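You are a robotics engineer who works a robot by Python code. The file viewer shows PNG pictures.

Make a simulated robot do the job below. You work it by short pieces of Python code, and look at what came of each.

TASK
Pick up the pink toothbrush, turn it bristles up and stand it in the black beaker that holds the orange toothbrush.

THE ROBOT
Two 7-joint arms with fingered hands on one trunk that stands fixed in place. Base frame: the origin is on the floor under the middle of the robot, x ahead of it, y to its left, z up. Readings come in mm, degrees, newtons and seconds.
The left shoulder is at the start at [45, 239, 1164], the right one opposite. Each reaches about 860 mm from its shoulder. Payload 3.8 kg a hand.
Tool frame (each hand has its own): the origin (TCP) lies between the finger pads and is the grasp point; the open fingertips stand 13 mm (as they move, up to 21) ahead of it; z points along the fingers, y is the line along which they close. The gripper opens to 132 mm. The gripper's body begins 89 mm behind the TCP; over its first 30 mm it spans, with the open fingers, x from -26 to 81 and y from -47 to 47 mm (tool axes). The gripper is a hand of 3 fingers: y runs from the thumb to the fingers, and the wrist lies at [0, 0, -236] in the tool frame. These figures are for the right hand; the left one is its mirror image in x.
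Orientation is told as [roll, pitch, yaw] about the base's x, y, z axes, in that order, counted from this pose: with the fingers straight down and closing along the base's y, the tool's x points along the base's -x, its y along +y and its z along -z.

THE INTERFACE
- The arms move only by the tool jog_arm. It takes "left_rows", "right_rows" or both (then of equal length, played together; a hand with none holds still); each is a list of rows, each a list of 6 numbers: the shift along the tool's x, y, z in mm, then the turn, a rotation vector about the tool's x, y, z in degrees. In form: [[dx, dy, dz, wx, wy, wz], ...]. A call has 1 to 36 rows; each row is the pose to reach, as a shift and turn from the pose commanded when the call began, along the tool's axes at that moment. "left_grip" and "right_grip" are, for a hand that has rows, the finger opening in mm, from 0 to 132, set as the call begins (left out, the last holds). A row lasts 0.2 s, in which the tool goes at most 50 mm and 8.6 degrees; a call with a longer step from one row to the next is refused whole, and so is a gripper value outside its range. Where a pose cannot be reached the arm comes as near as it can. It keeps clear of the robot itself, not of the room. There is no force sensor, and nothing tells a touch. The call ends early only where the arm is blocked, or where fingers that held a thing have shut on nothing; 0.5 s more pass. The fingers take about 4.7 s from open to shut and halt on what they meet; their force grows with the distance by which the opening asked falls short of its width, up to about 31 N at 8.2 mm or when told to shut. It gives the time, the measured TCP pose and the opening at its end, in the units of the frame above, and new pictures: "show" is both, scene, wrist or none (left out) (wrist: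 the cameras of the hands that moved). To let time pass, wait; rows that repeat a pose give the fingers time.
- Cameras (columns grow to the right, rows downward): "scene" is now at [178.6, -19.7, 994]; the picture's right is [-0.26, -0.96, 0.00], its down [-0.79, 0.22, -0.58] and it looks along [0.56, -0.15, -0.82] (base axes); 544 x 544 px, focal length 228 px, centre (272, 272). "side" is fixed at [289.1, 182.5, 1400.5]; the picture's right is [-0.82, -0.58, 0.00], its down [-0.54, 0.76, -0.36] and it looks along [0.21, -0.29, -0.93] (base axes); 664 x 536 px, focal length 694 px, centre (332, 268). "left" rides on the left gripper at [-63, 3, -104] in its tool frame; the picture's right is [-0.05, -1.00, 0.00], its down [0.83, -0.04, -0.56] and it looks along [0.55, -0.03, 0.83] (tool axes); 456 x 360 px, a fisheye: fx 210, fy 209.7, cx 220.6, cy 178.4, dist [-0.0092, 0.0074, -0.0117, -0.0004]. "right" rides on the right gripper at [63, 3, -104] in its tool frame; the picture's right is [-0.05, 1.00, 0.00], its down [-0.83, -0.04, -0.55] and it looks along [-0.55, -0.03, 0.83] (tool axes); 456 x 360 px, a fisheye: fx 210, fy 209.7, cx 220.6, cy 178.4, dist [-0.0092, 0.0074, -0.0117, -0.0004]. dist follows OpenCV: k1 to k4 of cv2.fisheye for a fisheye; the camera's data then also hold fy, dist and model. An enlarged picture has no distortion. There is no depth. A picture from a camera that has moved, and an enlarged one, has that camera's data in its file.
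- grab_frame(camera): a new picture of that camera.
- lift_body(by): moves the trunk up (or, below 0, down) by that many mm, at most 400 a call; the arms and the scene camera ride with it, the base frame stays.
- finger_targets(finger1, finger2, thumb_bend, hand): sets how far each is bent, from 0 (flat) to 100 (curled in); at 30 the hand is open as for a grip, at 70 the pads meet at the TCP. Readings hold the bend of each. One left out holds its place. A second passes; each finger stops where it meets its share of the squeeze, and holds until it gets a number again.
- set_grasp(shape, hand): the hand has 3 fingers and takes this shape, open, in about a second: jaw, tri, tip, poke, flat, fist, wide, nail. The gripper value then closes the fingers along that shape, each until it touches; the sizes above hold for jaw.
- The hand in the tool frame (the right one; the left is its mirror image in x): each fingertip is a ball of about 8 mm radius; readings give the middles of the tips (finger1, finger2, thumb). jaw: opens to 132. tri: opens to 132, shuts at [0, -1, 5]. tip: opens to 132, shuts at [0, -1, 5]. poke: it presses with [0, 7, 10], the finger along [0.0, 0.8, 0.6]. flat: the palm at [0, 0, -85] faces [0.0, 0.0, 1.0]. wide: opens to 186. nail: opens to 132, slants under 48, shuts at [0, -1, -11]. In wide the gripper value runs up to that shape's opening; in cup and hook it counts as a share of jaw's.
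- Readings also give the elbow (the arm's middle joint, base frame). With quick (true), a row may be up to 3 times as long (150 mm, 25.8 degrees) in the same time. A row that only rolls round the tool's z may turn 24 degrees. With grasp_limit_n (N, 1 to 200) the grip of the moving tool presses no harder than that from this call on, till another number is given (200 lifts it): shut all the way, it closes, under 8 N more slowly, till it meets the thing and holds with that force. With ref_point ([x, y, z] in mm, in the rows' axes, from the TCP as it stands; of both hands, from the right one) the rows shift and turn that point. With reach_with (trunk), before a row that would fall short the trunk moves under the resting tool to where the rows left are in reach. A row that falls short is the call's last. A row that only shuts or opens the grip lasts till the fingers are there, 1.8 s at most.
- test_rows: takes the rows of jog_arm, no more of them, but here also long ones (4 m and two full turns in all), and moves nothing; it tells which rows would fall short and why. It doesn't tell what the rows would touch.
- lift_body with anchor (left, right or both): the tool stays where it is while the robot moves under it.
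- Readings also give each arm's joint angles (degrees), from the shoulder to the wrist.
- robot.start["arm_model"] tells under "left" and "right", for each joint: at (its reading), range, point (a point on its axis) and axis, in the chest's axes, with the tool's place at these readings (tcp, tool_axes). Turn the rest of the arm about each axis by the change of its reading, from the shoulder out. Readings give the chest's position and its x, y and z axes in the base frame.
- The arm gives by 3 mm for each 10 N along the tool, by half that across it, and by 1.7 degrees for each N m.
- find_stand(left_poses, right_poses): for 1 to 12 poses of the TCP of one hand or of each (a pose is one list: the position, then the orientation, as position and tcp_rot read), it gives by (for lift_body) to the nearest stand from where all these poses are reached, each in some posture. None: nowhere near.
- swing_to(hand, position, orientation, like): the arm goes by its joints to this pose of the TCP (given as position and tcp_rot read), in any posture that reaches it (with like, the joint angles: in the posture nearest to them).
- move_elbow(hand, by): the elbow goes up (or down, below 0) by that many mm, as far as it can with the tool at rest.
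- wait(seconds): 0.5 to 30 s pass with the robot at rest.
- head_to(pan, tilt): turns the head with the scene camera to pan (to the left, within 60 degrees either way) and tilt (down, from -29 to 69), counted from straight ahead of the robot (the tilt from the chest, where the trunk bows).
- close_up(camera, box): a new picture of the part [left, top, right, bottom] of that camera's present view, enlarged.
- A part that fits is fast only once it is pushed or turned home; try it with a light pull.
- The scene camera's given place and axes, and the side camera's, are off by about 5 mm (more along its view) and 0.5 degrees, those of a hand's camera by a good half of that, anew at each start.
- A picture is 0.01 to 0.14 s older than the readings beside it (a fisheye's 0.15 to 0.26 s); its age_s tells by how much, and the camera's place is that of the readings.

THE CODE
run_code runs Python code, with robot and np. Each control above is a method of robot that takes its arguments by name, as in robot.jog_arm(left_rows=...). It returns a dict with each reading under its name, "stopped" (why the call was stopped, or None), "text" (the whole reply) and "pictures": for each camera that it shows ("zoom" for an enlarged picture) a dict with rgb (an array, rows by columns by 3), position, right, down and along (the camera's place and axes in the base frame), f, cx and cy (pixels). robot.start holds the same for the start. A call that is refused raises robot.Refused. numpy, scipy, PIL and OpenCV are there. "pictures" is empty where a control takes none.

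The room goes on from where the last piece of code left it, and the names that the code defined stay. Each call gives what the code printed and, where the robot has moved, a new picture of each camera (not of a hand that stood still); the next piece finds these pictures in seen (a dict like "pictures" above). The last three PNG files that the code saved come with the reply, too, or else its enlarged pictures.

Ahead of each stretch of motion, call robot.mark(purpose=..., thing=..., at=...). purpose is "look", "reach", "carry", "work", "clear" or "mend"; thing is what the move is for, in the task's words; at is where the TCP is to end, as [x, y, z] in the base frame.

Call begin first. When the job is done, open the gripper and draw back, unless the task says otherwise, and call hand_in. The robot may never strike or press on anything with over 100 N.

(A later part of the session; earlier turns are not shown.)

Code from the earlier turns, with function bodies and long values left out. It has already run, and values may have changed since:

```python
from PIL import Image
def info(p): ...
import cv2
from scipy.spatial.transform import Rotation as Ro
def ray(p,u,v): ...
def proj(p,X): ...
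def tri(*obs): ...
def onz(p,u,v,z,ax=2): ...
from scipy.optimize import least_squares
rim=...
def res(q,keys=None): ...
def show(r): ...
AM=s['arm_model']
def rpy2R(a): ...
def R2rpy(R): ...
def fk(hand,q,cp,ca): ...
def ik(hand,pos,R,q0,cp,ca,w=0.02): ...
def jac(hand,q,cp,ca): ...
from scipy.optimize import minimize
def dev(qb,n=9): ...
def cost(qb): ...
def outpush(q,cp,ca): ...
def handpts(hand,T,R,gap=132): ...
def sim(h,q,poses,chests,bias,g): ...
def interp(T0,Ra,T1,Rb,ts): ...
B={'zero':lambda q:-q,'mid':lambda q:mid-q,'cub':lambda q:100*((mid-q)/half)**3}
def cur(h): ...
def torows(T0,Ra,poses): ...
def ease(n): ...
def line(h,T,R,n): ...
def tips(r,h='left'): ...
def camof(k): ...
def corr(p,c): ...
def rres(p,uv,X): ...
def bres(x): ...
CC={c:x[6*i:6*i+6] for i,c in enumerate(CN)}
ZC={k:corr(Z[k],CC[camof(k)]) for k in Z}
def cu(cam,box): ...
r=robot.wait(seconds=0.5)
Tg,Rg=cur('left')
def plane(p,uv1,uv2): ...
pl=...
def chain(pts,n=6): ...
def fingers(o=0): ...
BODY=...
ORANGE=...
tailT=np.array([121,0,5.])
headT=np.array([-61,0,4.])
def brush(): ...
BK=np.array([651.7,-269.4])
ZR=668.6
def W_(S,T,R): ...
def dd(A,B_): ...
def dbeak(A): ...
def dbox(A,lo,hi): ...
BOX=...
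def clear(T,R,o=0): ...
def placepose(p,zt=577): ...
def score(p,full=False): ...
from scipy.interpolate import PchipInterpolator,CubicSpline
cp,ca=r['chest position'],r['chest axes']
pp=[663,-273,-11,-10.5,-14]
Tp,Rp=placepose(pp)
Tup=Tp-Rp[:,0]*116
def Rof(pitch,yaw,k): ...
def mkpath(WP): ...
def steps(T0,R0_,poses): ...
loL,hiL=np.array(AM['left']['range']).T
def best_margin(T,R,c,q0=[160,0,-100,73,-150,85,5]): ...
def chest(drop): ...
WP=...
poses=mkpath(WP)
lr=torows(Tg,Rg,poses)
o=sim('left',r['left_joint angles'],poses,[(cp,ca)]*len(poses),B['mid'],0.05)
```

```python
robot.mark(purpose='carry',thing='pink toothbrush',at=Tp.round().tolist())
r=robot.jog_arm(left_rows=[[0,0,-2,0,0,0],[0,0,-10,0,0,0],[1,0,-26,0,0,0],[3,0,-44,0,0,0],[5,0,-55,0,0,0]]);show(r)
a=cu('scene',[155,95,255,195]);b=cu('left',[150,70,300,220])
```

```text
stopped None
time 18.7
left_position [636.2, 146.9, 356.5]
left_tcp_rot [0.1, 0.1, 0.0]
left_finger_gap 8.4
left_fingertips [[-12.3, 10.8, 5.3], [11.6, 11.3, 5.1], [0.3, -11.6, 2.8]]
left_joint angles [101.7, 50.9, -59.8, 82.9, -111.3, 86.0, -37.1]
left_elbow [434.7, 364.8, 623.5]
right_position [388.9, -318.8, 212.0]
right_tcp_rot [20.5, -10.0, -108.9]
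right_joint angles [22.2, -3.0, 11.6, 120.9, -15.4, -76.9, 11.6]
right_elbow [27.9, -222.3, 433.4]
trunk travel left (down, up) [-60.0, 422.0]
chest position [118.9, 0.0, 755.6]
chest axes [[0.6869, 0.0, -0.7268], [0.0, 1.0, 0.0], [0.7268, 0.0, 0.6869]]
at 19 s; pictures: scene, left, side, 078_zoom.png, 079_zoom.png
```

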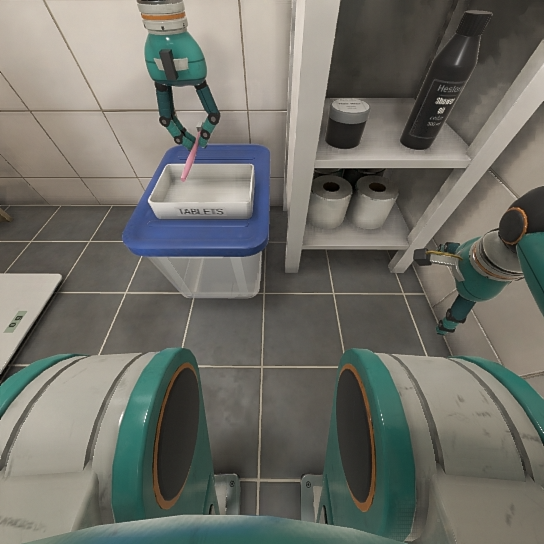

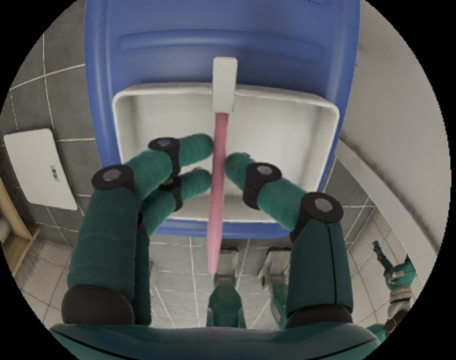

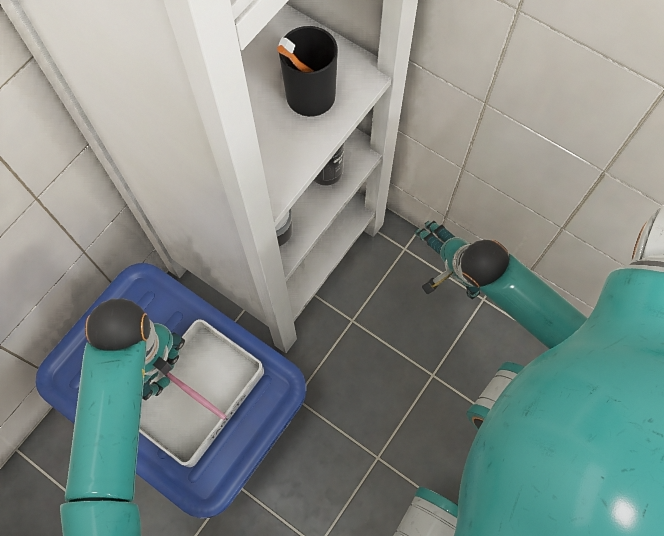

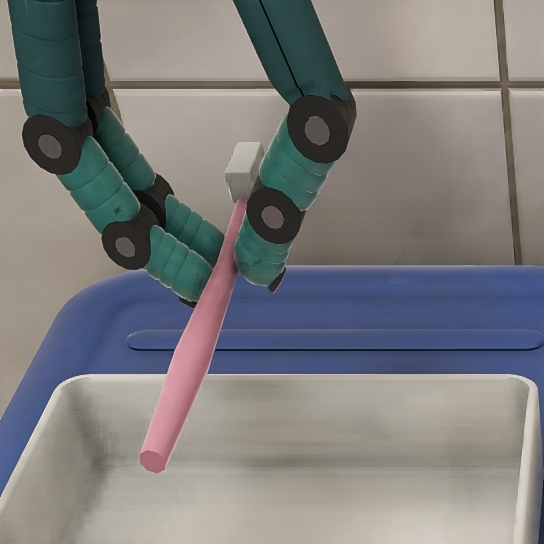

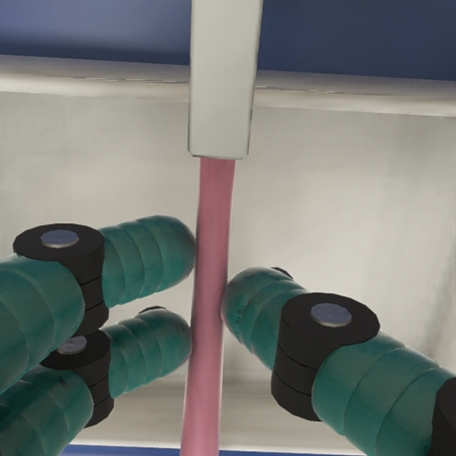

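```python
L=corr(seen['left'],CC['left']);T0,Ra=cur('left')
X,e=tri((a,153,461),(L,212,273));tailT=Ra.T@(X-T0);print('tail',tailT,e)
X,e=tri((a,249,142),(L,225,57));print('head',Ra.T@(X-T0),e)
Tp,Rp=placepose(pp)
pu=[654,-280,-6,-5,-14];Tup,Rup=placepose(pu,688)
desc=[placepose(np.array(pu)+(np.array(pp)-pu)*t,688+(577-688)*t) for t in np.linspace(0,1,9)]
for T,R in desc:print(T.round(),{k:int(v) for k,v in clear(T,R).items()})
def Rof(pitch,yaw,k): return Ro.from_rotvec(np.array([-pu[3],pu[2],0])*k,degrees=True).as_matrix()@rpy2R([0,pitch,yaw])
WP=[[0,*T0,0,0,0],[1,T0[0]-4,T0[1]-3,T0[2]+7,-1,-0.5,0],[7,545,80,445,-27,-14,0],[13,492,-65,545,-56,-34,0.1],[19,520,-200,690,-80,-34,0.5],[24,565,-278,800,-90,-24,0.85],[28,Tup[0]-5,Tup[1],Tup[2],-90,pu[4]-.7,1],[29,*Tup,-90,pu[4],1]]
poses=mkpath(WP);lr=torows(T0,Ra,poses)
print(steps(T0,Ra,poses).T.round(1))
o=sim('left',r['left_joint angles'],poses,[(cp,ca)]*len(poses),B['mid'],0.05)
for i,(q,pts,err) in enumerate(o):
    if i>4: 
        c=clear(*poses[i]);print(i,q.round(),pts[3].round(),pts[5].round(),round(err,1),[int(v) for v in c.values()],(poses[i][0]+poses[i][1]@tailT).round())
print(robot.test_rows(left_rows=lr+torows(T0,Ra,desc[2::2]))['text'])
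```

```text
tail [121.96  -0.04   6.1 ] [0.25 0.25]
head [-62.09   0.26  -9.48] [0.23 0.23]
[ 635. -289.  808.] {'h_or': 52, 'h_bk': 110, 'h_f': 28, 'b_or': 33, 'b_bk': 26, 'b_f': 40}
[ 635. -290.  794.] {'h_or': 42, 'h_bk': 101, 'h_f': 28, 'b_or': 26, 'b_bk': 20, 'b_f': 55}
[ 635. -290.  780.] {'h_or': 34, 'h_bk': 89, 'h_f': 28, 'b_or': 20, 'b_bk': 18, 'b_f': 64}
[ 635. -291.  766.] {'h_or': 28, 'h_bk': 75, 'h_f': 27, 'b_or': 15, 'b_bk': 17, 'b_f': 63}
[ 635. -291.  751.] {'h_or': 22, 'h_bk': 62, 'h_f': 27, 'b_or': 11, 'b_bk': 16, 'b_f': 57}
[ 634. -292.  737.] {'h_or': 18, 'h_bk': 48, 'h_f': 26, 'b_or': 10, 'b_bk': 14, 'b_f': 43}
[ 634. -292.  723.] {'h_or': 19, 'h_bk': 34, 'h_f': 26, 'b_or': 9, 'b_bk': 12, 'b_f': 29}
[ 634. -293.  708.] {'h_or': 14, 'h_bk': 20, 'h_f': 25, 'b_or': 7, 'b_bk': 10, 'b_f': 15}
[ 634. -293.  694.] {'h_or': 9, 'h_bk': 6, 'h_f': 25, 'b_or': 6, 'b_bk': 7, 'b_f': 1}
[[ 8.6 14.4 20.2 24.1 26.2 26.3 24.9 26.  29.9 32.3 33.3 32.9 31.4 31.8
  33.8 34.9 34.9 33.8 31.5 32.6 34.9 32.8 26.5 17.1 16.5 20.1 18.6 12.
   5. ]
 [ 1.2  2.5  4.1  5.2  5.8  6.   5.6  5.8  6.5  6.7  6.4  5.7  4.7  4.5
   4.6  4.6  4.3  3.8  3.2  3.   3.4  3.6  3.3  2.6  2.5  2.8  2.5  1.6
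   0.7]]
5 [ 101.   60.  -63.  124. -130.   87.  -16.] [420. 406. 643.] [471. 112. 649.] 0.2 [320, 311, 93, 379, 336, 123] [450. 116. 378.]
6 [ 101.   59.  -64.  130. -135.   89.  -13.] [420. 404. 641.] [441. 106. 656.] 0.1 [317, 304, 90, 357, 315, 106] [442. 106. 384.]
7 [ 101.   58.  -65.  134. -140.   90.  -12.] [423. 397. 637.] [415.  99. 661.] 0.1 [304, 294, 88, 332, 293, 86] [437.  92. 391.]
8 [ 102.   55.  -66.  138. -146.   92.  -12.] [428. 386. 631.] [390.  91. 665.] 0.1 [291, 284, 80, 304, 268, 60] [434.  74. 398.]
9 [ 102.   52.  -67.  140. -151.   92.  -13.] [433. 371. 625.] [369.  82. 668.] 0.1 [279, 272, 68, 275, 243, 36] [432.  52. 406.]
10 [ 103.   49.  -68.  142. -157.   93.  -14.] [439. 353. 619.] [351.  72. 670.] 0.1 [268, 253, 55, 247, 220, 26] [433.  27. 415.]
11 [ 104.   45.  -70.  142. -162.   94.  -15.] [444. 333. 614.] [338.  59. 673.] 0.1 [257, 231, 52, 222, 200, 36] [435.  -1. 427.]
12 [ 112.   43.  -76.  142. -164.   94.   -8.] [464. 308. 644.] [329.  43. 678.] 1.4 [236, 210, 54, 198, 183, 42] [441. -29. 440.]
13 [ 125.   40.  -87.  140. -164.   93.    4.] [485. 274. 706.] [322.  24. 684.] 2.4 [210, 190, 53, 176, 166, 51] [449. -57. 457.]
14 [ 136.   36.  -94.  138. -164.   93.   13.] [490. 239. 759.] [317.   5. 690.] 1.7 [184, 169, 52, 154, 149, 65] [461. -85. 477.]
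15 [ 144.   32.  -98.  135. -164.   93.   19.] [487. 210. 796.] [316. -15. 697.] 1.0 [158, 148, 55, 135, 134, 70] [ 474. -113.  498.]
16 [ 149.   29.  -99.  131. -164.   92.   22.] [480. 187. 822.] [317. -35. 706.] 0.6 [134, 128, 61, 119, 123, 66] [ 487. -139.  522.]
17 [ 153.   27. -100.  128. -164.   91.   23.] [473. 170. 842.] [320. -54. 716.] 0.4 [115, 112, 67, 109, 115, 60] [ 501. -164.  546.]
18 [ 156.   25. -100.  124. -164.   90.   23.] [466. 158. 857.] [325. -72. 727.] 0.3 [100, 100, 75, 105, 104, 52] [ 514. -186.  569.]
19 [ 157.   23.  -98.  120. -164.   89.   21.] [461. 147. 863.] [329. -92. 740.] 0.1 [91, 90, 85, 100, 89, 46] [ 526. -208.  594.]
20 [ 158.   21.  -96.  114. -164.   90.   18.] [456. 133. 866.] [ 333. -116.  756.] 0.1 [85, 91, 98, 88, 73, 55] [ 540. -230.  622.]
21 [ 159.   18.  -93.  109. -164.   90.   15.] [449. 118. 868.] [ 337. -141.  771.] 0.1 [83, 101, 89, 72, 56, 74] [ 554. -249.  648.]
22 [ 160.   15.  -92.  103. -164.   90.   13.] [443. 104. 869.] [ 342. -164.  782.] 0.1 [83, 113, 73, 61, 41, 61] [ 568. -264.  669.]
23 [ 160.   13.  -91.   98. -164.   90.   11.] [439.  93. 867.] [ 350. -181.  788.] 0.1 [81, 118, 62, 53, 29, 49] [ 581. -272.  679.]
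24 [ 159.   12.  -91.   93. -164.   90.   10.] [436.  85. 862.] [ 361. -195.  790.] 0.1 [73, 118, 53, 43, 17, 45] [ 598. -275.  683.]
25 [ 159.   10.  -92.   87. -164.   89.    9.] [433.  77. 858.] [ 377. -209.  790.] 0.1 [65, 118, 41, 33, 11, 43] [ 618. -278.  685.]
26 [ 159.    8.  -92.   82. -164.   87.    8.] [430.  69. 853.] [ 392. -221.  790.] 0.1 [58, 118, 32, 30, 20, 41] [ 637. -280.  687.]
27 [ 158.    7.  -93.   78. -164.   87.    8.] [428.  64. 850.] [ 403. -228.  790.] 0.1 [54, 114, 29, 32, 26, 40] [ 649. -280.  688.]
28 [ 158.    7.  -93.   77. -164.   86.    8.] [427.  62. 848.] [ 407. -231.  789.] 0.0 [52, 110, 28, 33, 26, 40] [ 654. -280.  688.]
every row is in reach
left fingertips at the last pose, as now bent (base frame): [[638.0, -287.0, 710.0], [643.0, -283.0, 687.0], [633.0, -306.0, 693.0]]
at 19 s; pictures: scene, side
```

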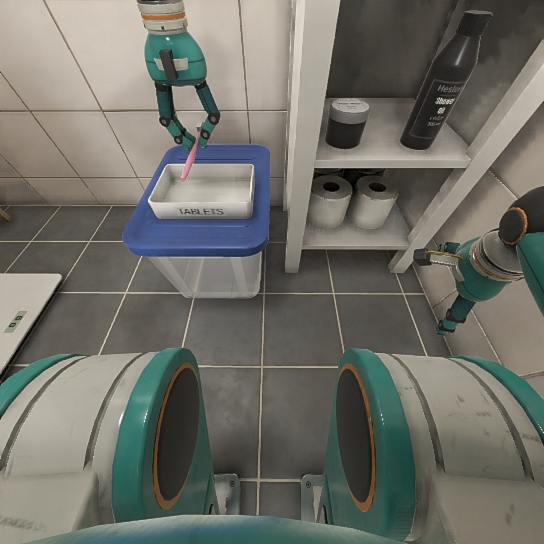

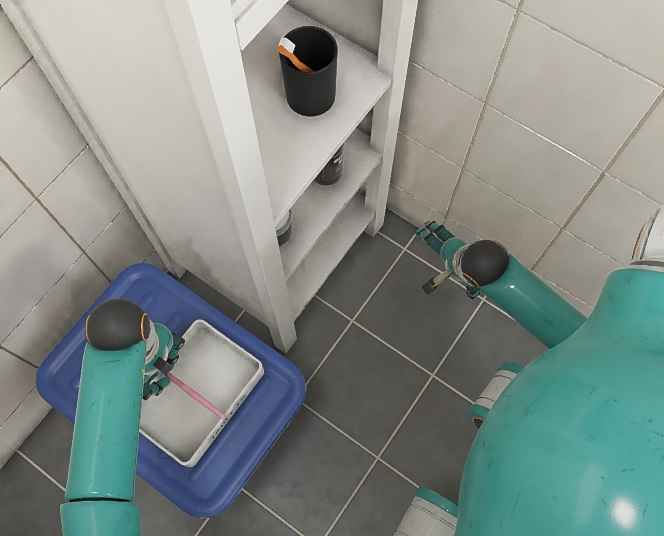

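```python
Tup,Rup=placepose(pu,690)
WP=[[0,*T0,0,0,0],[1,T0[0]-5,T0[1]-2,T0[2]+7,-1,-0.5,0],[7,532,82,445,-27,-15,0],[13,488,-65,543,-56,-35,0.1],[19,516,-200,692,-80,-35,0.5],[24,562,-278,808,-90,-24,0.85],[26,603,-286,816,-90,-18,0.95],[28,Tup[0]-4,Tup[1],Tup[2]+3,-90,pu[4]-.6,1],[29,*Tup,-90,pu[4],1]]
poses=mkpath(WP);lr=torows(T0,Ra,poses)
print(steps(T0,Ra,poses).max(0),{k:round(min(clear(*p)[k] for p in poses)) for k in clear(*poses[0])})
tt=robot.test_rows(left_rows=lr+torows(T0,Ra,desc[2::2]))['text'];print(tt)
assert 'every row is in reach' in tt
robot.mark(purpose='carry',thing='pink toothbrush',at=Tp.round().tolist())
r=robot.jog_arm(left_rows=lr);show(r);print(Tup,R2rpy(Rup))
a=cu('side',[250,0,380,125]);b=cu('left',[140,170,300,330])
T1,R1=cur('left');print(T1+R1@tailT,proj(a,T1+R1@tailT),proj(b,T1+R1@tailT))
```

```text
[35.46  6.72] {'h_or': 54, 'h_bk': 95, 'h_f': 29, 'b_or': 34, 'b_bk': 21, 'b_f': 33}
every row is in reach
left fingertips at the last pose, as now bent (base frame): [[638.0, -287.0, 710.0], [643.0, -283.0, 687.0], [633.0, -306.0, 693.0]]
stopped None
time 24.9
left_position [633.6, -290.3, 811.4]
left_tcp_rot [128.0, -82.3, -142.0]
left_finger_gap 8.4
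left_fingertips [[-12.3, 10.8, 5.3], [11.6, 11.3, 5.1], [0.5, -10.5, 2.5]]
left_joint angles [162.5, 6.0, -97.7, 76.8, -159.1, 84.9, 12.1]
left_elbow [416.8, 57.5, 870.0]
right_position [389.0, -318.8, 212.0]
right_tcp_rot [20.5, -10.0, -108.9]
right_joint angles [22.3, -3.0, 11.6, 120.6, -15.4, -76.8, 11.7]
right_elbow [24.1, -222.4, 433.5]
trunk travel left (down, up) [-60.0, 422.0]
chest position [118.9, 0.6, 757.9]
chest axes [[0.6875, 0.0002, -0.7262], [0.0, 1.0, 0.0002], [0.7262, -0.0001, 0.6875]]
[ 635.38 -289.07  810.34] [ 126.19  -82.19 -140.19]
[ 652.36 -281.78  691.04] [324.15 134.45] [211.48 238.97]
at 25 s; pictures: scene, left, side, 085_zoom.png, 086_zoom.png
```

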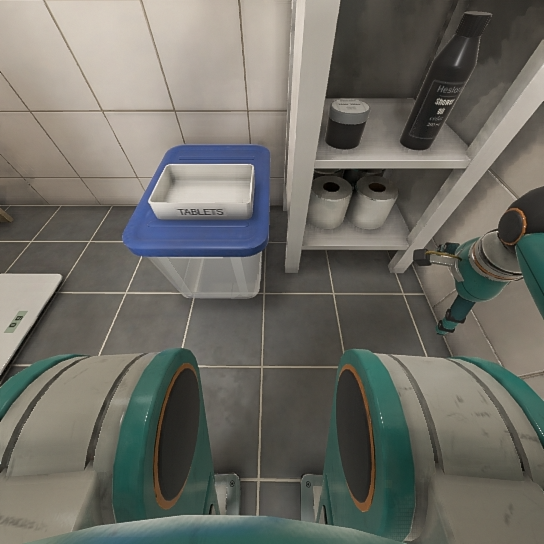

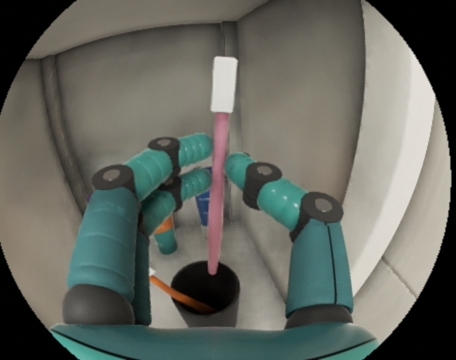

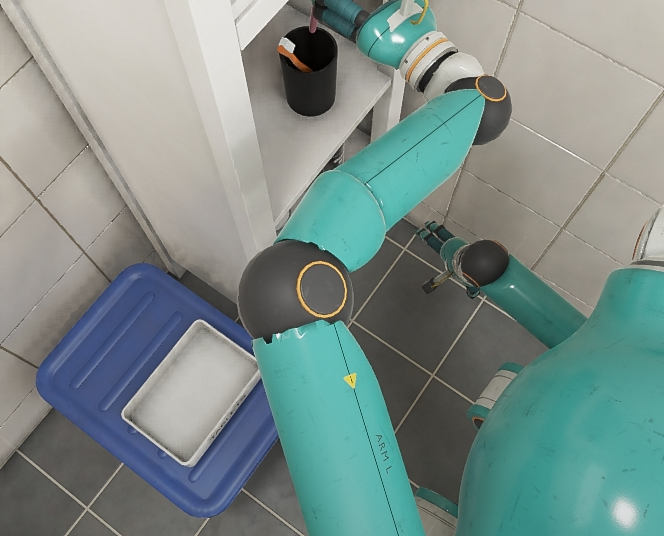

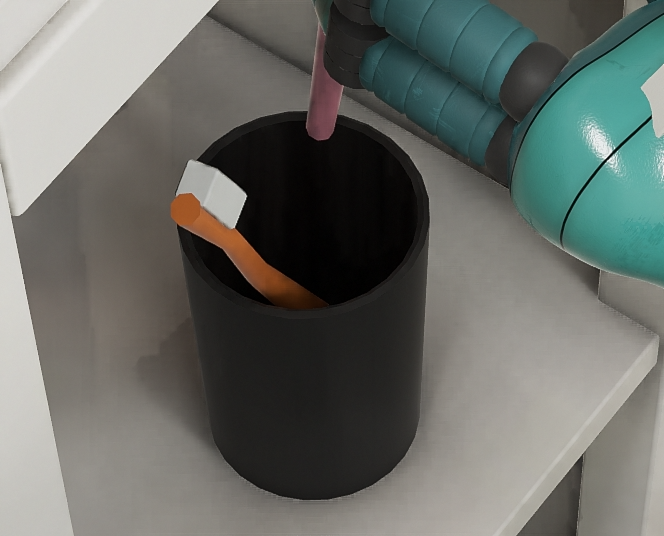

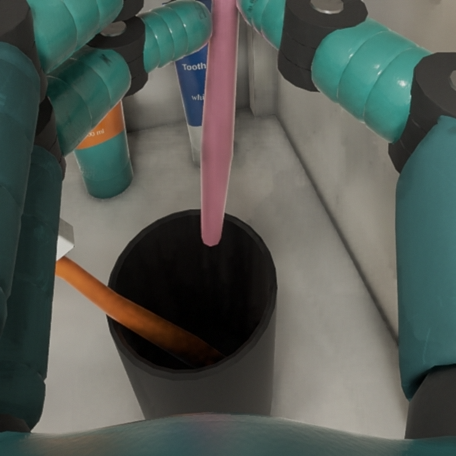

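```python
print('tail',tri((a,320,130),(b,211,239)))
pts=[(107,292),(118,256),(150,222),(190,209),(235,217),(265,245),(277,285),(266,330),(235,365),(190,380),(145,372),(115,338)]
def fit(p,pts,z):
    Q=np.array([onz(p,*uv,z)[:2] for uv in pts]);o=least_squares(lambda c:np.linalg.norm(Q-c[:2],axis=1)-c[2],[650,-270,38]);return o.x,np.std(o.fun)
for z in [664,668.6,672]:
    print(z,fit(b,pts,z),fit(ZC['si_bk2'],rim['si_bk2'],z))
pl2=pl+[plane(b,(112,303),(205,355))]
for z in [680,640,610,577]:
    A=np.array([p[0][:2] for p in pl2]);bb=np.array([p[1]-p[0][2]*z for p in pl2]);print(z,np.linalg.lstsq(A,bb,rcond=None)[0])
im=(255*(b['rgb']/255.)**0.5).astype(np.uint8);im=cv2.resize(im,None,fx=2,fy=2)
for X in ORANGE[:,:3]:cv2.circle(im,tuple((2*proj(b,X)).astype(int).tolist()),2,(0,255,0),-1)
for th in np.linspace(0,6.28,40):
    for z,rr_ in[(668.6,38),(574,31.5)]:cv2.circle(im,tuple((2*proj(b,[BK[0]+rr_*np.cos(th),BK[1]+rr_*np.sin(th),z])).astype(int).tolist()),2,(0,128,255),-1)
Image.fromarray(im).save('a.png')
```

```text
tail (array([ 653.4 , -281.84,  691.05]), array([0.85, 0.85]))
664 (array([ 653.93, -271.11,   38.05]), np.float64(0.41678727436400814)) (array([ 654.23, -272.58,   38.08]), np.float64(0.17695521066244155))
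668.6 (array([ 651.07, -271.05,   37.17]), np.float64(0.4071853425644946)) (array([ 651.94, -269.72,   37.84]), np.float64(0.17585151671520066))
672 (array([ 648.95, -271.  ,   36.53]), np.float64(0.40008826253876334)) (array([ 650.25, -267.61,   37.67]), np.float64(0.17503574292812024))
680 [ 644.38 -237.5 ]
640 [ 644.53 -259.4 ]
610 [ 644.65 -275.82]
577 [ 644.77 -293.89]
at 25 s; pictures: a.png
```

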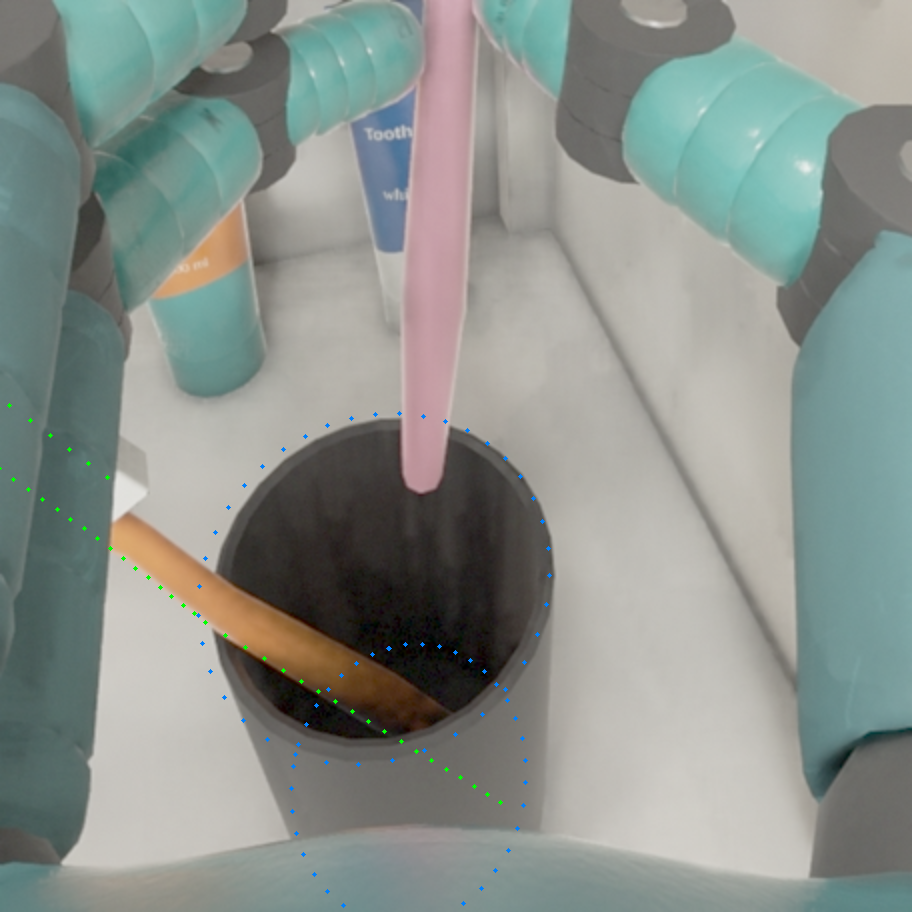

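```python
BK=np.array([652.4,-271.0]);ZR=667
ORANGE=np.vstack([chain([[644,-294,576,5.5],[644.3,-263,633,7],[644,-236,682,4.5],[644,-224,712,4],[644.5,-209.5,738,4.5]],12),chain([[647,-227,722,6.5],[648,-216,742,6.5]])])
def score2(p,full=False):
    T,R=placepose(p,576);m=clear(T,R)
    for bk in [0,15,30]:
        for k,v in clear(T-R[:,2]*bk+[0,-0.25*bk,0.3*bk],R,7).items():
            if k[0]=='h':m[k]=min(m[k],v)
    if full:return {k:round(float(v),1) for k,v in m.items()}
    v=np.array([m['h_or'],m['h_bk'],m['h_f']*.6,m['b_or'],m['b_bk']]);return np.log(np.exp(-v/1.5).sum())*1.5
for yaw in [-10,-14]:
  for st in [[665,-275,-10,-10],[661,-282,0,-6]]:
    o=minimize(lambda p:score2(np.r_[p,yaw]),st,method='Nelder-Mead',options={'maxfev':400,'initial_simplex':np.array(st)+np.vstack([np.zeros(4),np.diag([4,4,3,3])])})
    p=np.r_[o.x,yaw];T,R=placepose(p,576);print(p,T,score2(p,True),best_margin(T,R,(cp,ca)))
```

```text
[ 669.81 -266.5    -7.05  -15.77  -10.  ] [ 649.06 -298.41  692.03] {'h_or': 7.6, 'h_bk': 9.7, 'h_f': 12.6, 'b_or': 7.8, 'b_bk': 8.1, 'b_f': 0.5} (array([ 159.,   -7., -117.,   65., -152.,   83.,   17.]), np.float64(10.7), np.float64(0.0))
[ 669.82 -266.53   -7.06  -15.76  -10.  ] [ 649.04 -298.41  692.03] {'h_or': 7.6, 'h_bk': 9.7, 'h_f': 12.6, 'b_or': 7.8, 'b_bk': 8.1, 'b_f': 0.5} (array([ 159.,   -7., -117.,   65., -152.,   83.,   17.]), np.float64(10.7), np.float64(0.0))
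[ 670.45 -266.6    -8.15  -16.47  -14.  ] [ 647.52 -299.47  691.35] {'h_or': 7.2, 'h_bk': 10.0, 'h_f': 17.3, 'b_or': 7.8, 'b_bk': 7.3, 'b_f': 0.5} (array([ 161.,   -5., -118.,   70., -154.,   80.,   18.]), np.float64(9.2), np.float64(0.0))
[ 670.19 -266.48   -8.05  -16.52  -14.  ] [ 647.47 -299.47  691.36] {'h_or': 7.2, 'h_bk': 10.1, 'h_f': 17.3, 'b_or': 7.6, 'b_bk': 7.4, 'b_f': 0.5} (array([ 161.,   -4., -118.,   70., -154.,   80.,   18.]), np.float64(9.3), np.float64(0.0))
at 25 s; pictures: none, as the robot has not moved
```

```python
pp=np.array([670,-267,-7.5,-16,-13.]);pu=np.array(pu,float)
T0,Ra=cur('left')
desc=[placepose(pu+(pp-pu)*min(1,t*1.08),691+(577-691)*t) for t in ease(12)]
for T,R in desc:print(T.round(),{k:int(v) for k,v in clear(T,R).items()})
assert min(min(v for k,v in clear(*d).items() if k!='b_f') for d in desc)>4
lr=torows(T0,Ra,desc)
tt=robot.test_rows(left_rows=lr)['text'];print(tt);assert 'every row is in reach' in tt
b0=cu('left',[150,70,300,220])
robot.mark(purpose='carry',thing='pink toothbrush',at=desc[-1][0].round().tolist())
r=robot.jog_arm(left_rows=lr);show(r)
a=cu('side',[250,0,380,125]);b=cu('left',[150,70,300,220])
T1,R1=cur('left');print(T1+R1@tailT,clear(T1,R1))
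```

```text
[ 636. -289.  809.] {'h_or': 53, 'h_bk': 112, 'h_f': 28, 'b_or': 32, 'b_bk': 29, 'b_f': 40}
[ 636. -290.  803.] {'h_or': 49, 'h_bk': 108, 'h_f': 28, 'b_or': 28, 'b_bk': 26, 'b_f': 46}
[ 638. -291.  793.] {'h_or': 42, 'h_bk': 101, 'h_f': 27, 'b_or': 23, 'b_bk': 23, 'b_f': 56}
[ 639. -292.  781.] {'h_or': 35, 'h_bk': 93, 'h_f': 26, 'b_or': 17, 'b_bk': 20, 'b_f': 63}
[ 641. -293.  767.] {'h_or': 28, 'h_bk': 81, 'h_f': 25, 'b_or': 11, 'b_bk': 19, 'b_f': 61}
[ 642. -295.  752.] {'h_or': 23, 'h_bk': 67, 'h_f': 23, 'b_or': 8, 'b_bk': 17, 'b_f': 58}
[ 644. -296.  738.] {'h_or': 17, 'h_bk': 53, 'h_f': 22, 'b_or': 7, 'b_bk': 15, 'b_f': 44}
[ 646. -297.  724.] {'h_or': 16, 'h_bk': 40, 'h_f': 21, 'b_or': 8, 'b_bk': 12, 'b_f': 31}
[ 647. -298.  711.] {'h_or': 16, 'h_bk': 28, 'h_f': 20, 'b_or': 8, 'b_bk': 10, 'b_f': 19}
[ 648. -299.  701.] {'h_or': 13, 'h_bk': 19, 'h_f': 19, 'b_or': 8, 'b_bk': 8, 'b_f': 9}
[ 648. -299.  695.] {'h_or': 11, 'h_bk': 13, 'h_f': 19, 'b_or': 8, 'b_bk': 7, 'b_f': 3}
[ 648. -299.  693.] {'h_or': 10, 'h_bk': 11, 'h_f': 19, 'b_or': 7, 'b_bk': 7, 'b_f': 1}
every row is in reach
left fingertips at the last pose, as now bent (base frame): [[655.0, -292.0, 708.0], [658.0, -286.0, 685.0], [650.0, -309.0, 690.0]]
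stopped None
time 27.7
left_position [647.6, -298.4, 693.5]
left_tcp_rot [101.8, -72.5, -115.1]
left_finger_gap 7.6
left_fingertips [[-12.3, 10.8, 5.3], [12.2, 10.7, 3.5], [0.1, -12.0, 2.3]]
left_joint angles [156.5, -2.7, -111.6, 69.6, -158.9, 82.8, 13.7]
left_elbow [410.6, 24.0, 816.9]
right_position [389.4, -318.6, 212.1]
right_tcp_rot [20.5, -10.0, -108.9]
right_joint angles [22.3, -3.0, 11.6, 121.0, -15.4, -77.1, 11.6]
right_elbow [26.7, -219.7, 434.6]
trunk travel left (down, up) [-60.0, 422.0]
chest position [119.1, 0.0, 755.3]
chest axes [[0.6865, 0.0, -0.7271], [0.0, 1.0, 0.0], [0.7271, 0.0, 0.6865]]
[ 669.06 -266.69  577.55] {'h_or': np.float64(10.378784881289494), 'h_bk': np.float64(11.813979952169408), 'h_f': np.float64(20.778148391751927), 'b_or': np.float64(6.920533301108743), 'b_bk': np.float64(8.216391244663598), 'b_f': np.float64(2.046422142589563)}
at 28 s; pictures: scene, left, side, 089_zoom.png, 091_zoom.png, 092_zoom.png
```

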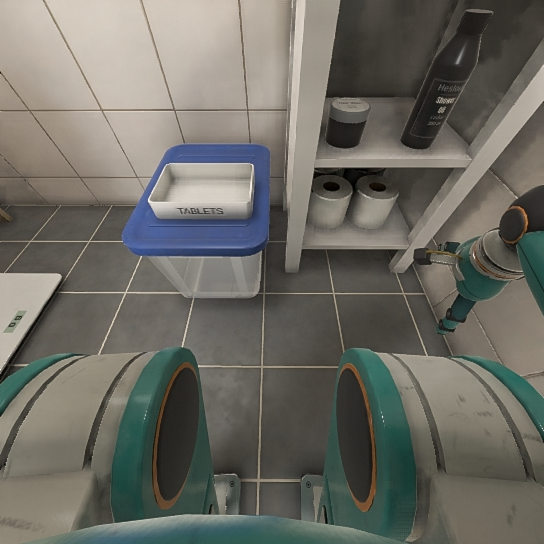

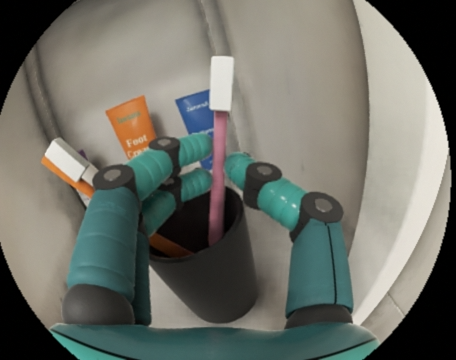

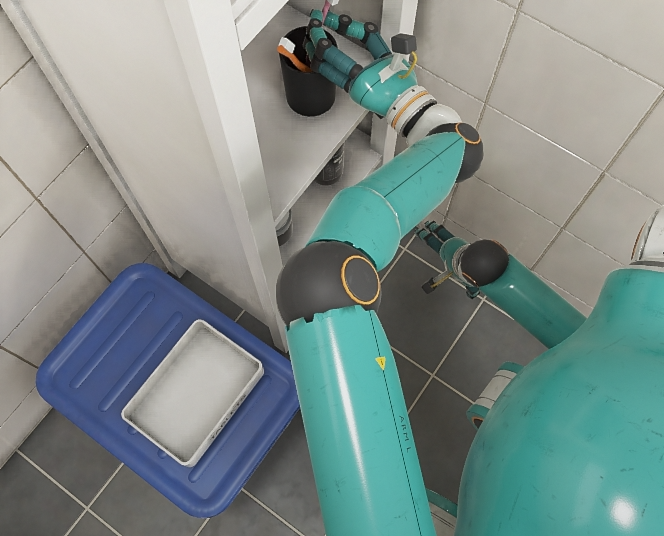

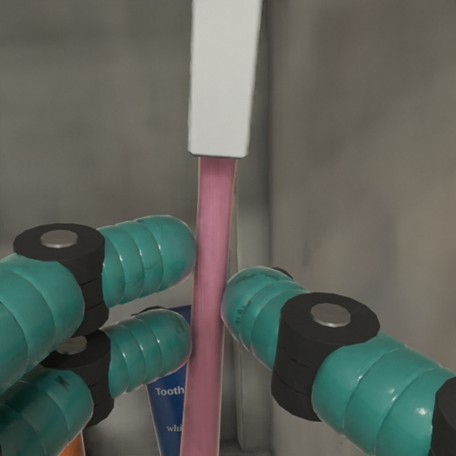

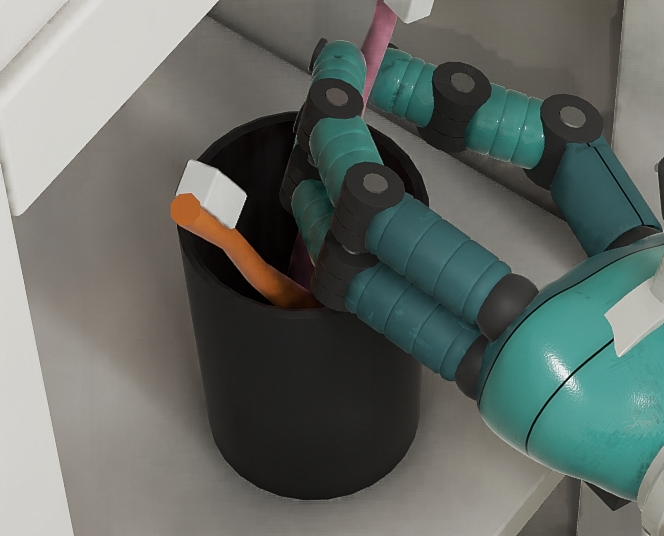

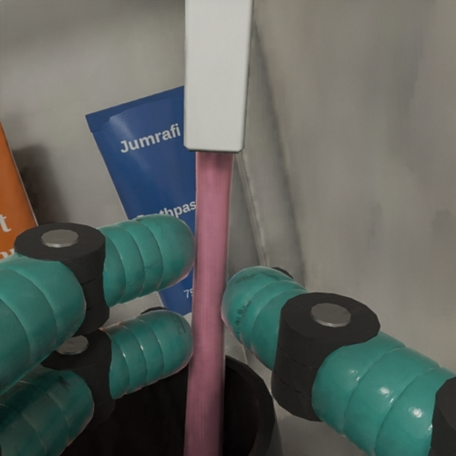

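```python
print(clear(T1+R1@[0,-2,0],R1,11))
robot.mark(purpose='clear',thing='pink toothbrush',at=[530,-270,700])
r=robot.jog_arm(left_rows=[[0,0,0,0,0,0]],left_grip=30);show(r)
a=cu('side',[250,0,380,125]);b=cu('left',[130,50,330,280])
```

```text
{'h_or': np.float64(6.939124609395168), 'h_bk': np.float64(13.086646634819989), 'h_f': np.float64(13.78700758392688), 'b_or': np.float64(6.809022660898097), 'b_bk': np.float64(6.444650602189511), 'b_f': np.float64(1.4577199410971389)}
stopped None
time 28.9
left_position [647.8, -298.2, 693.7]
left_tcp_rot [101.8, -72.5, -115.0]
left_finger_gap 30.6
left_fingertips [[-11.4, 23.3, 5.6], [12.9, 22.9, 4.8], [-0.1, -23.8, 3.5]]
left_joint angles [156.5, -2.6, -111.5, 69.6, -158.9, 82.8, 13.6]
left_elbow [410.6, 24.0, 816.9]
right_position [389.4, -318.6, 212.1]
right_tcp_rot [20.5, -10.0, -108.9]
right_joint angles [22.3, -3.0, 11.6, 121.0, -15.4, -77.1, 11.6]
right_elbow [26.7, -219.7, 434.6]
trunk travel left (down, up) [-60.0, 422.0]
chest position [119.1, 0.0, 755.3]
chest axes [[0.6865, 0.0, -0.7272], [0.0, 1.0, 0.0], [0.7272, 0.0, 0.6865]]
at 29 s; pictures: scene, left, side, 095_zoom.png, 096_zoom.png
```

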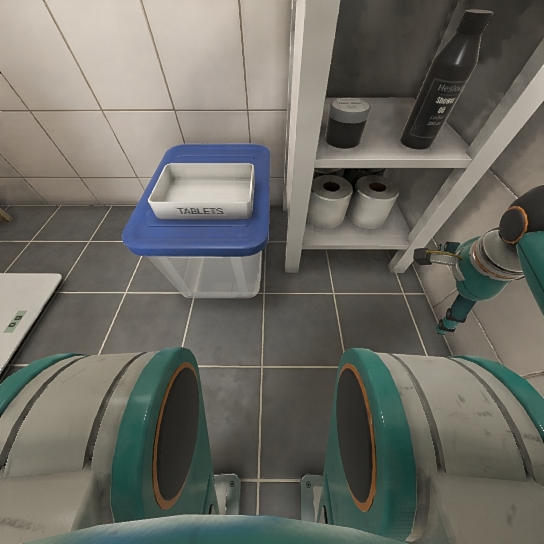

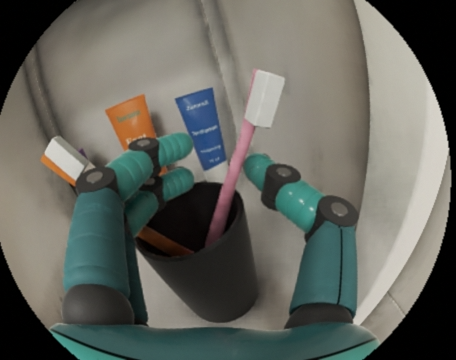

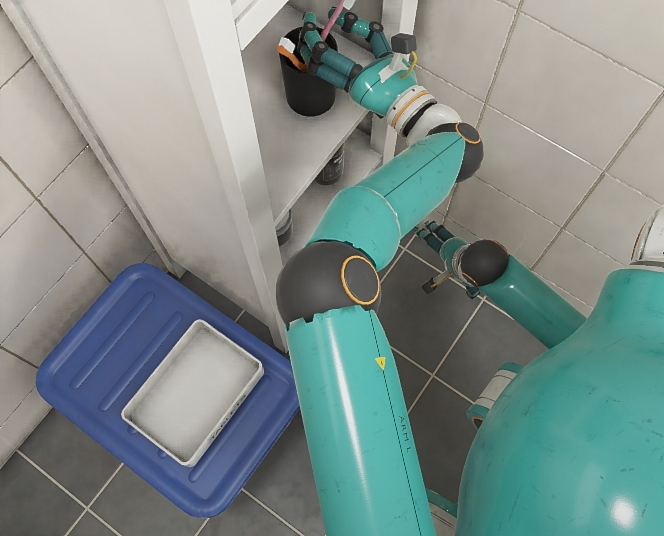

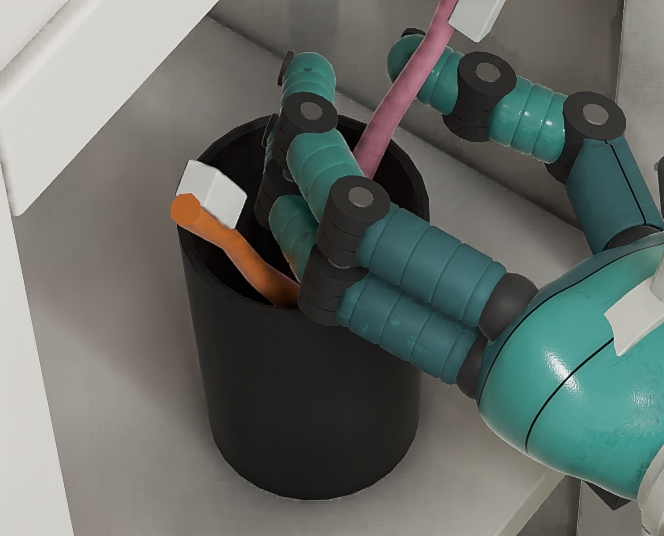

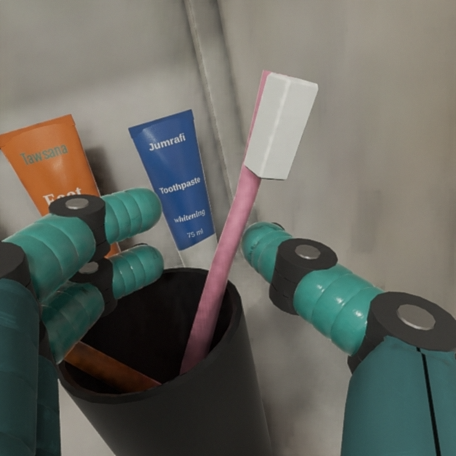

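```python
T1,R1=cur('left')
pl3=[plane(a,(364,165),(436,42)),plane(b,(196,350),(238,215))]
LN=[]
for z in [575,640,667,695,745]:
    A=np.array([p[0][:2] for p in pl3]);bb=np.array([p[1]-p[0][2]*z for p in pl3]);X=np.r_[np.linalg.solve(A,bb),z];LN.append(X);print(X,R1.T@(X-T1),np.linalg.norm(X[:2]-BK))
PINK=chain([np.r_[LN[1],6.5],np.r_[LN[3],4.5],np.r_[LN[4],4.5]],15)
print('now',dd(W_(fingers(11.5),T1,R1),PINK))
def ret(WP):
    WP=np.array(WP,float);f=PchipInterpolator(WP[:,0],WP[:,1:]);o=[]
    Rend=rpy2R([0,-88,-32])
    for v in f(np.arange(1,WP[-1,0]+1)):o.append((T1+v[:3],interp(T1,R1,T1,Rend,[v[3]])[0][1]))
    return o
d=lambda y,z,x=0:R1@[x,y,z]
rp=ret([[0,0,0,0,0],[2,*d(-6,-1.5,-1),0],[4,*d(-7.5,-14,-2),0],[6,*d(-5,-38,-4),0.03],[9,-88,26,2,0.5],[12,-128,55,6,1]])
for T,R in rp:print(T.round(),round(dd(W_(fingers(11.5),T,R),PINK),1),{k:round(float(v),1) for k,v in clear(T,R,11.5).items() if k[0]=='h'},(T-236*R[:,2]).round())
lr=torows(T1,R1,rp);print(steps(T1,R1,rp).max(0));print(robot.test_rows(left_rows=lr)['text'])
```

```text
[ 675.81 -256.5   575.  ] [128.13   9.81   9.98] 27.53408903658549
[ 656.27 -283.9   640.  ] [56.19 -0.7   1.53] 13.472263917351546
[ 648.16 -295.29  667.  ] [26.3  -5.07 -1.98] 24.654286186750486
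[ 639.74 -307.09  695.  ] [-4.69 -9.59 -5.62] 38.24608587629488
[ 624.72 -328.17  745.  ] [-60.03 -17.68 -12.13] 63.52041750571582
now 3.2826959727533085
[ 647. -302.  693.] 7.1 {'h_or': 8.4, 'h_bk': 13.3, 'h_f': 11.7} [ 418. -246.  679.]
[ 645. -304.  693.] 8.7 {'h_or': 10.6, 'h_bk': 13.0, 'h_f': 10.0} [ 416. -248.  678.]
[ 640. -303.  693.] 8.2 {'h_or': 12.7, 'h_bk': 13.1, 'h_f': 10.4} [ 411. -247.  678.]
[ 632. -302.  693.] 9.0 {'h_or': 15.8, 'h_bk': 13.3, 'h_f': 11.3} [ 404. -247.  678.]
[ 622. -300.  693.] 12.5 {'h_or': 19.6, 'h_bk': 14.3, 'h_f': 14.2} [ 394. -243.  679.]
[ 609. -295.  694.] 20.9 {'h_or': 26.7, 'h_bk': 13.6, 'h_f': 21.7} [ 381. -237.  680.]
[ 594. -289.  694.] 34.9 {'h_or': 35.1, 'h_bk': 15.4, 'h_f': 34.3} [ 367. -224.  684.]
[ 576. -281.  695.] 53.3 {'h_or': 46.3, 'h_bk': 26.2, 'h_f': 48.5} [ 353. -203.  690.]
[ 560. -272.  696.] 71.6 {'h_or': 59.0, 'h_bk': 40.3, 'h_f': 60.1} [ 342. -181.  695.]
[ 545. -263.  697.] 88.1 {'h_or': 71.4, 'h_bk': 54.4, 'h_f': 73.5} [ 333. -161.  700.]
[ 532. -254.  698.] 103.4 {'h_or': 83.7, 'h_bk': 68.5, 'h_f': 88.8} [ 325. -140.  704.]
[ 520. -243.  700.] 118.2 {'h_or': 95.2, 'h_bk': 82.2, 'h_f': 104.9} [ 320. -118.  708.]
[19.35  4.84]
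every row is in reach
left fingertips at the last pose, as now bent (base frame): [[538.0, -227.0, 711.0], [537.0, -226.0, 687.0], [512.0, -266.0, 698.0]]
at 29 s; pictures: scene, side
```

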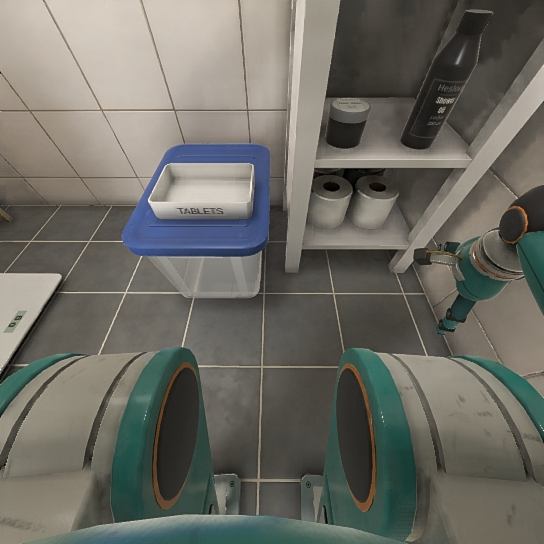

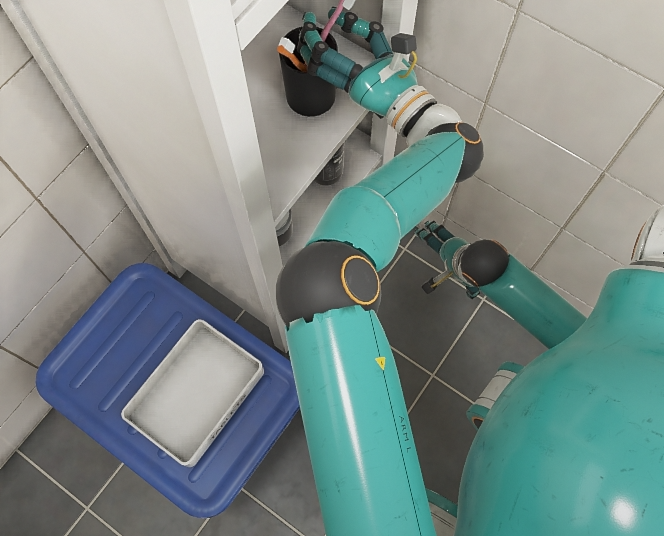

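```python
robot.mark(purpose='clear',thing='pink toothbrush',at=rp[-1][0].round().tolist())
r=robot.jog_arm(left_rows=lr,left_grip=36);show(r)
a=cu('side',[250,0,380,125]);b=cu('left',[70,20,270,220]);c=cu('side',[110,310,280,480])
```

```text
stopped None
time 31.9
left_position [520.8, -245.2, 697.4]
left_tcp_rot [6.8, -88.0, -38.7]
left_finger_gap 36.3
left_fingertips [[-11.9, 26.4, 4.7], [11.9, 26.6, 5.5], [0.1, -28.0, 3.6]]
left_joint angles [163.3, 13.6, -107.0, 114.0, -163.9, 91.2, 36.8]
left_elbow [433.6, 95.4, 879.0]
right_position [389.4, -318.7, 211.7]
right_tcp_rot [20.5, -10.0, -108.9]
right_joint angles [22.3, -3.0, 11.6, 120.8, -15.4, -77.0, 11.6]
right_elbow [26.4, -224.0, 432.9]
trunk travel left (down, up) [-60.0, 422.0]
chest position [119.0, 0.0, 755.7]
chest axes [[0.6867, 0.0, -0.727], [0.0, 1.0, 0.0], [0.727, 0.0, 0.6867]]
at 32 s; pictures: scene, left, side, 101_zoom.png, 102_zoom.png, 103_zoom.png
```

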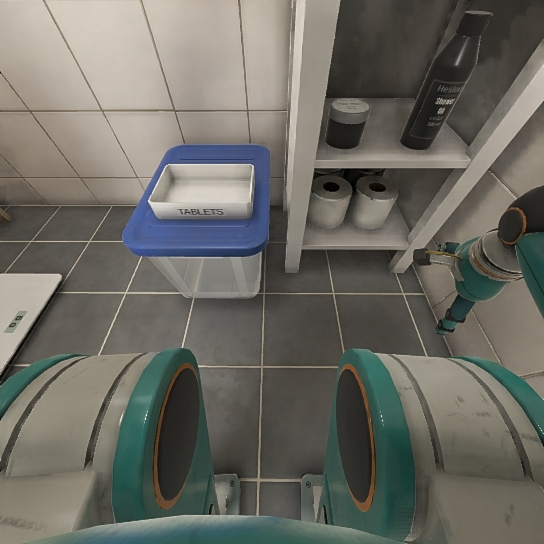

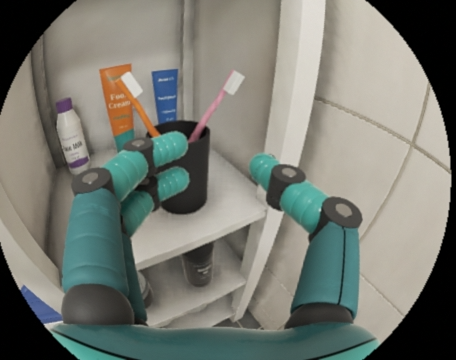

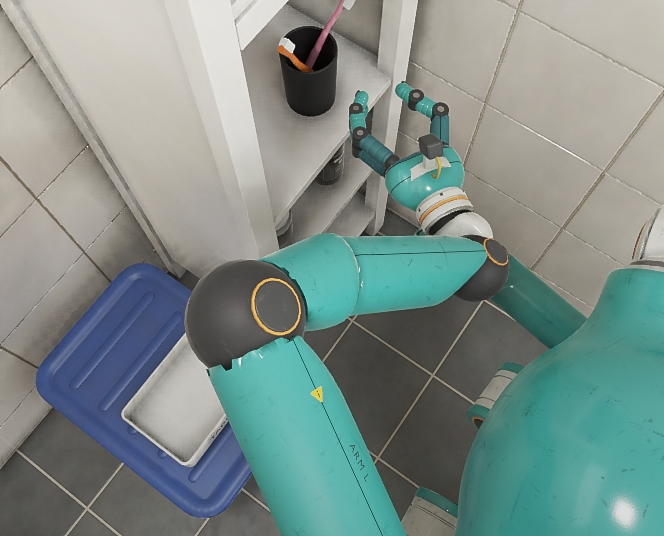

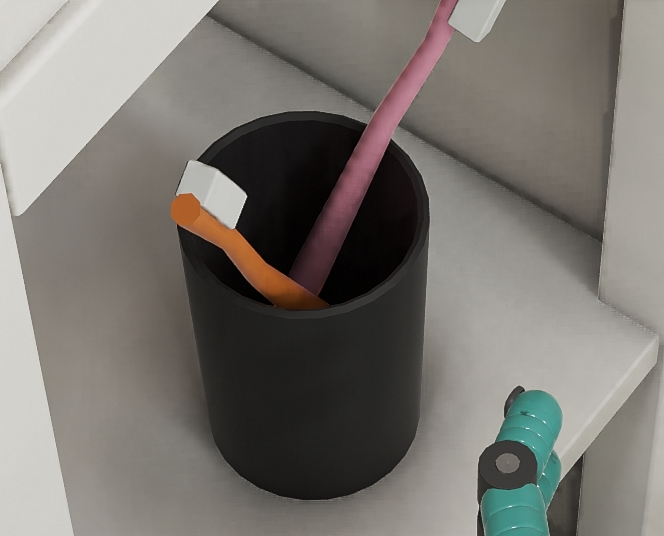

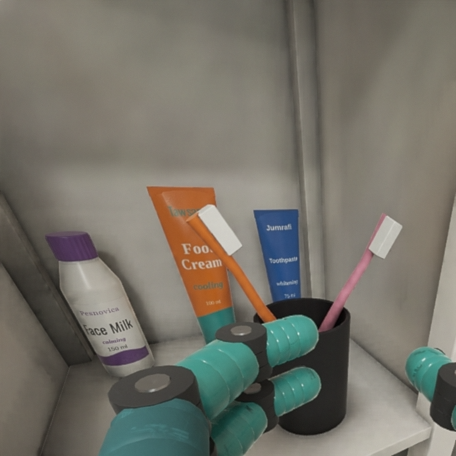

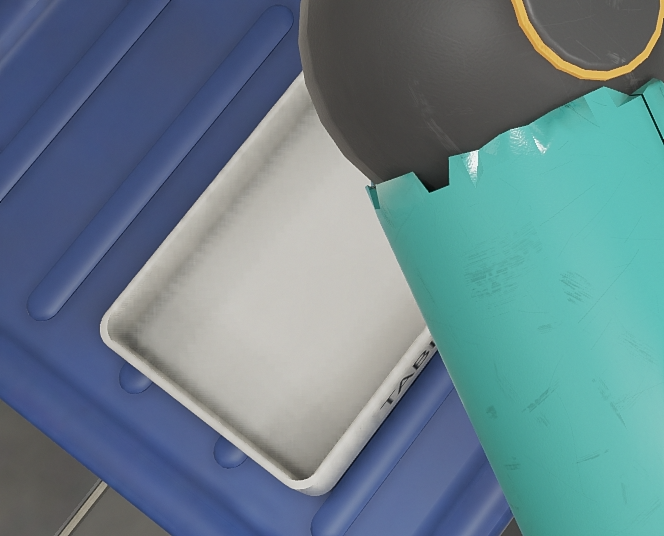

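Request:
hand_in()

```text
Handed in.
```

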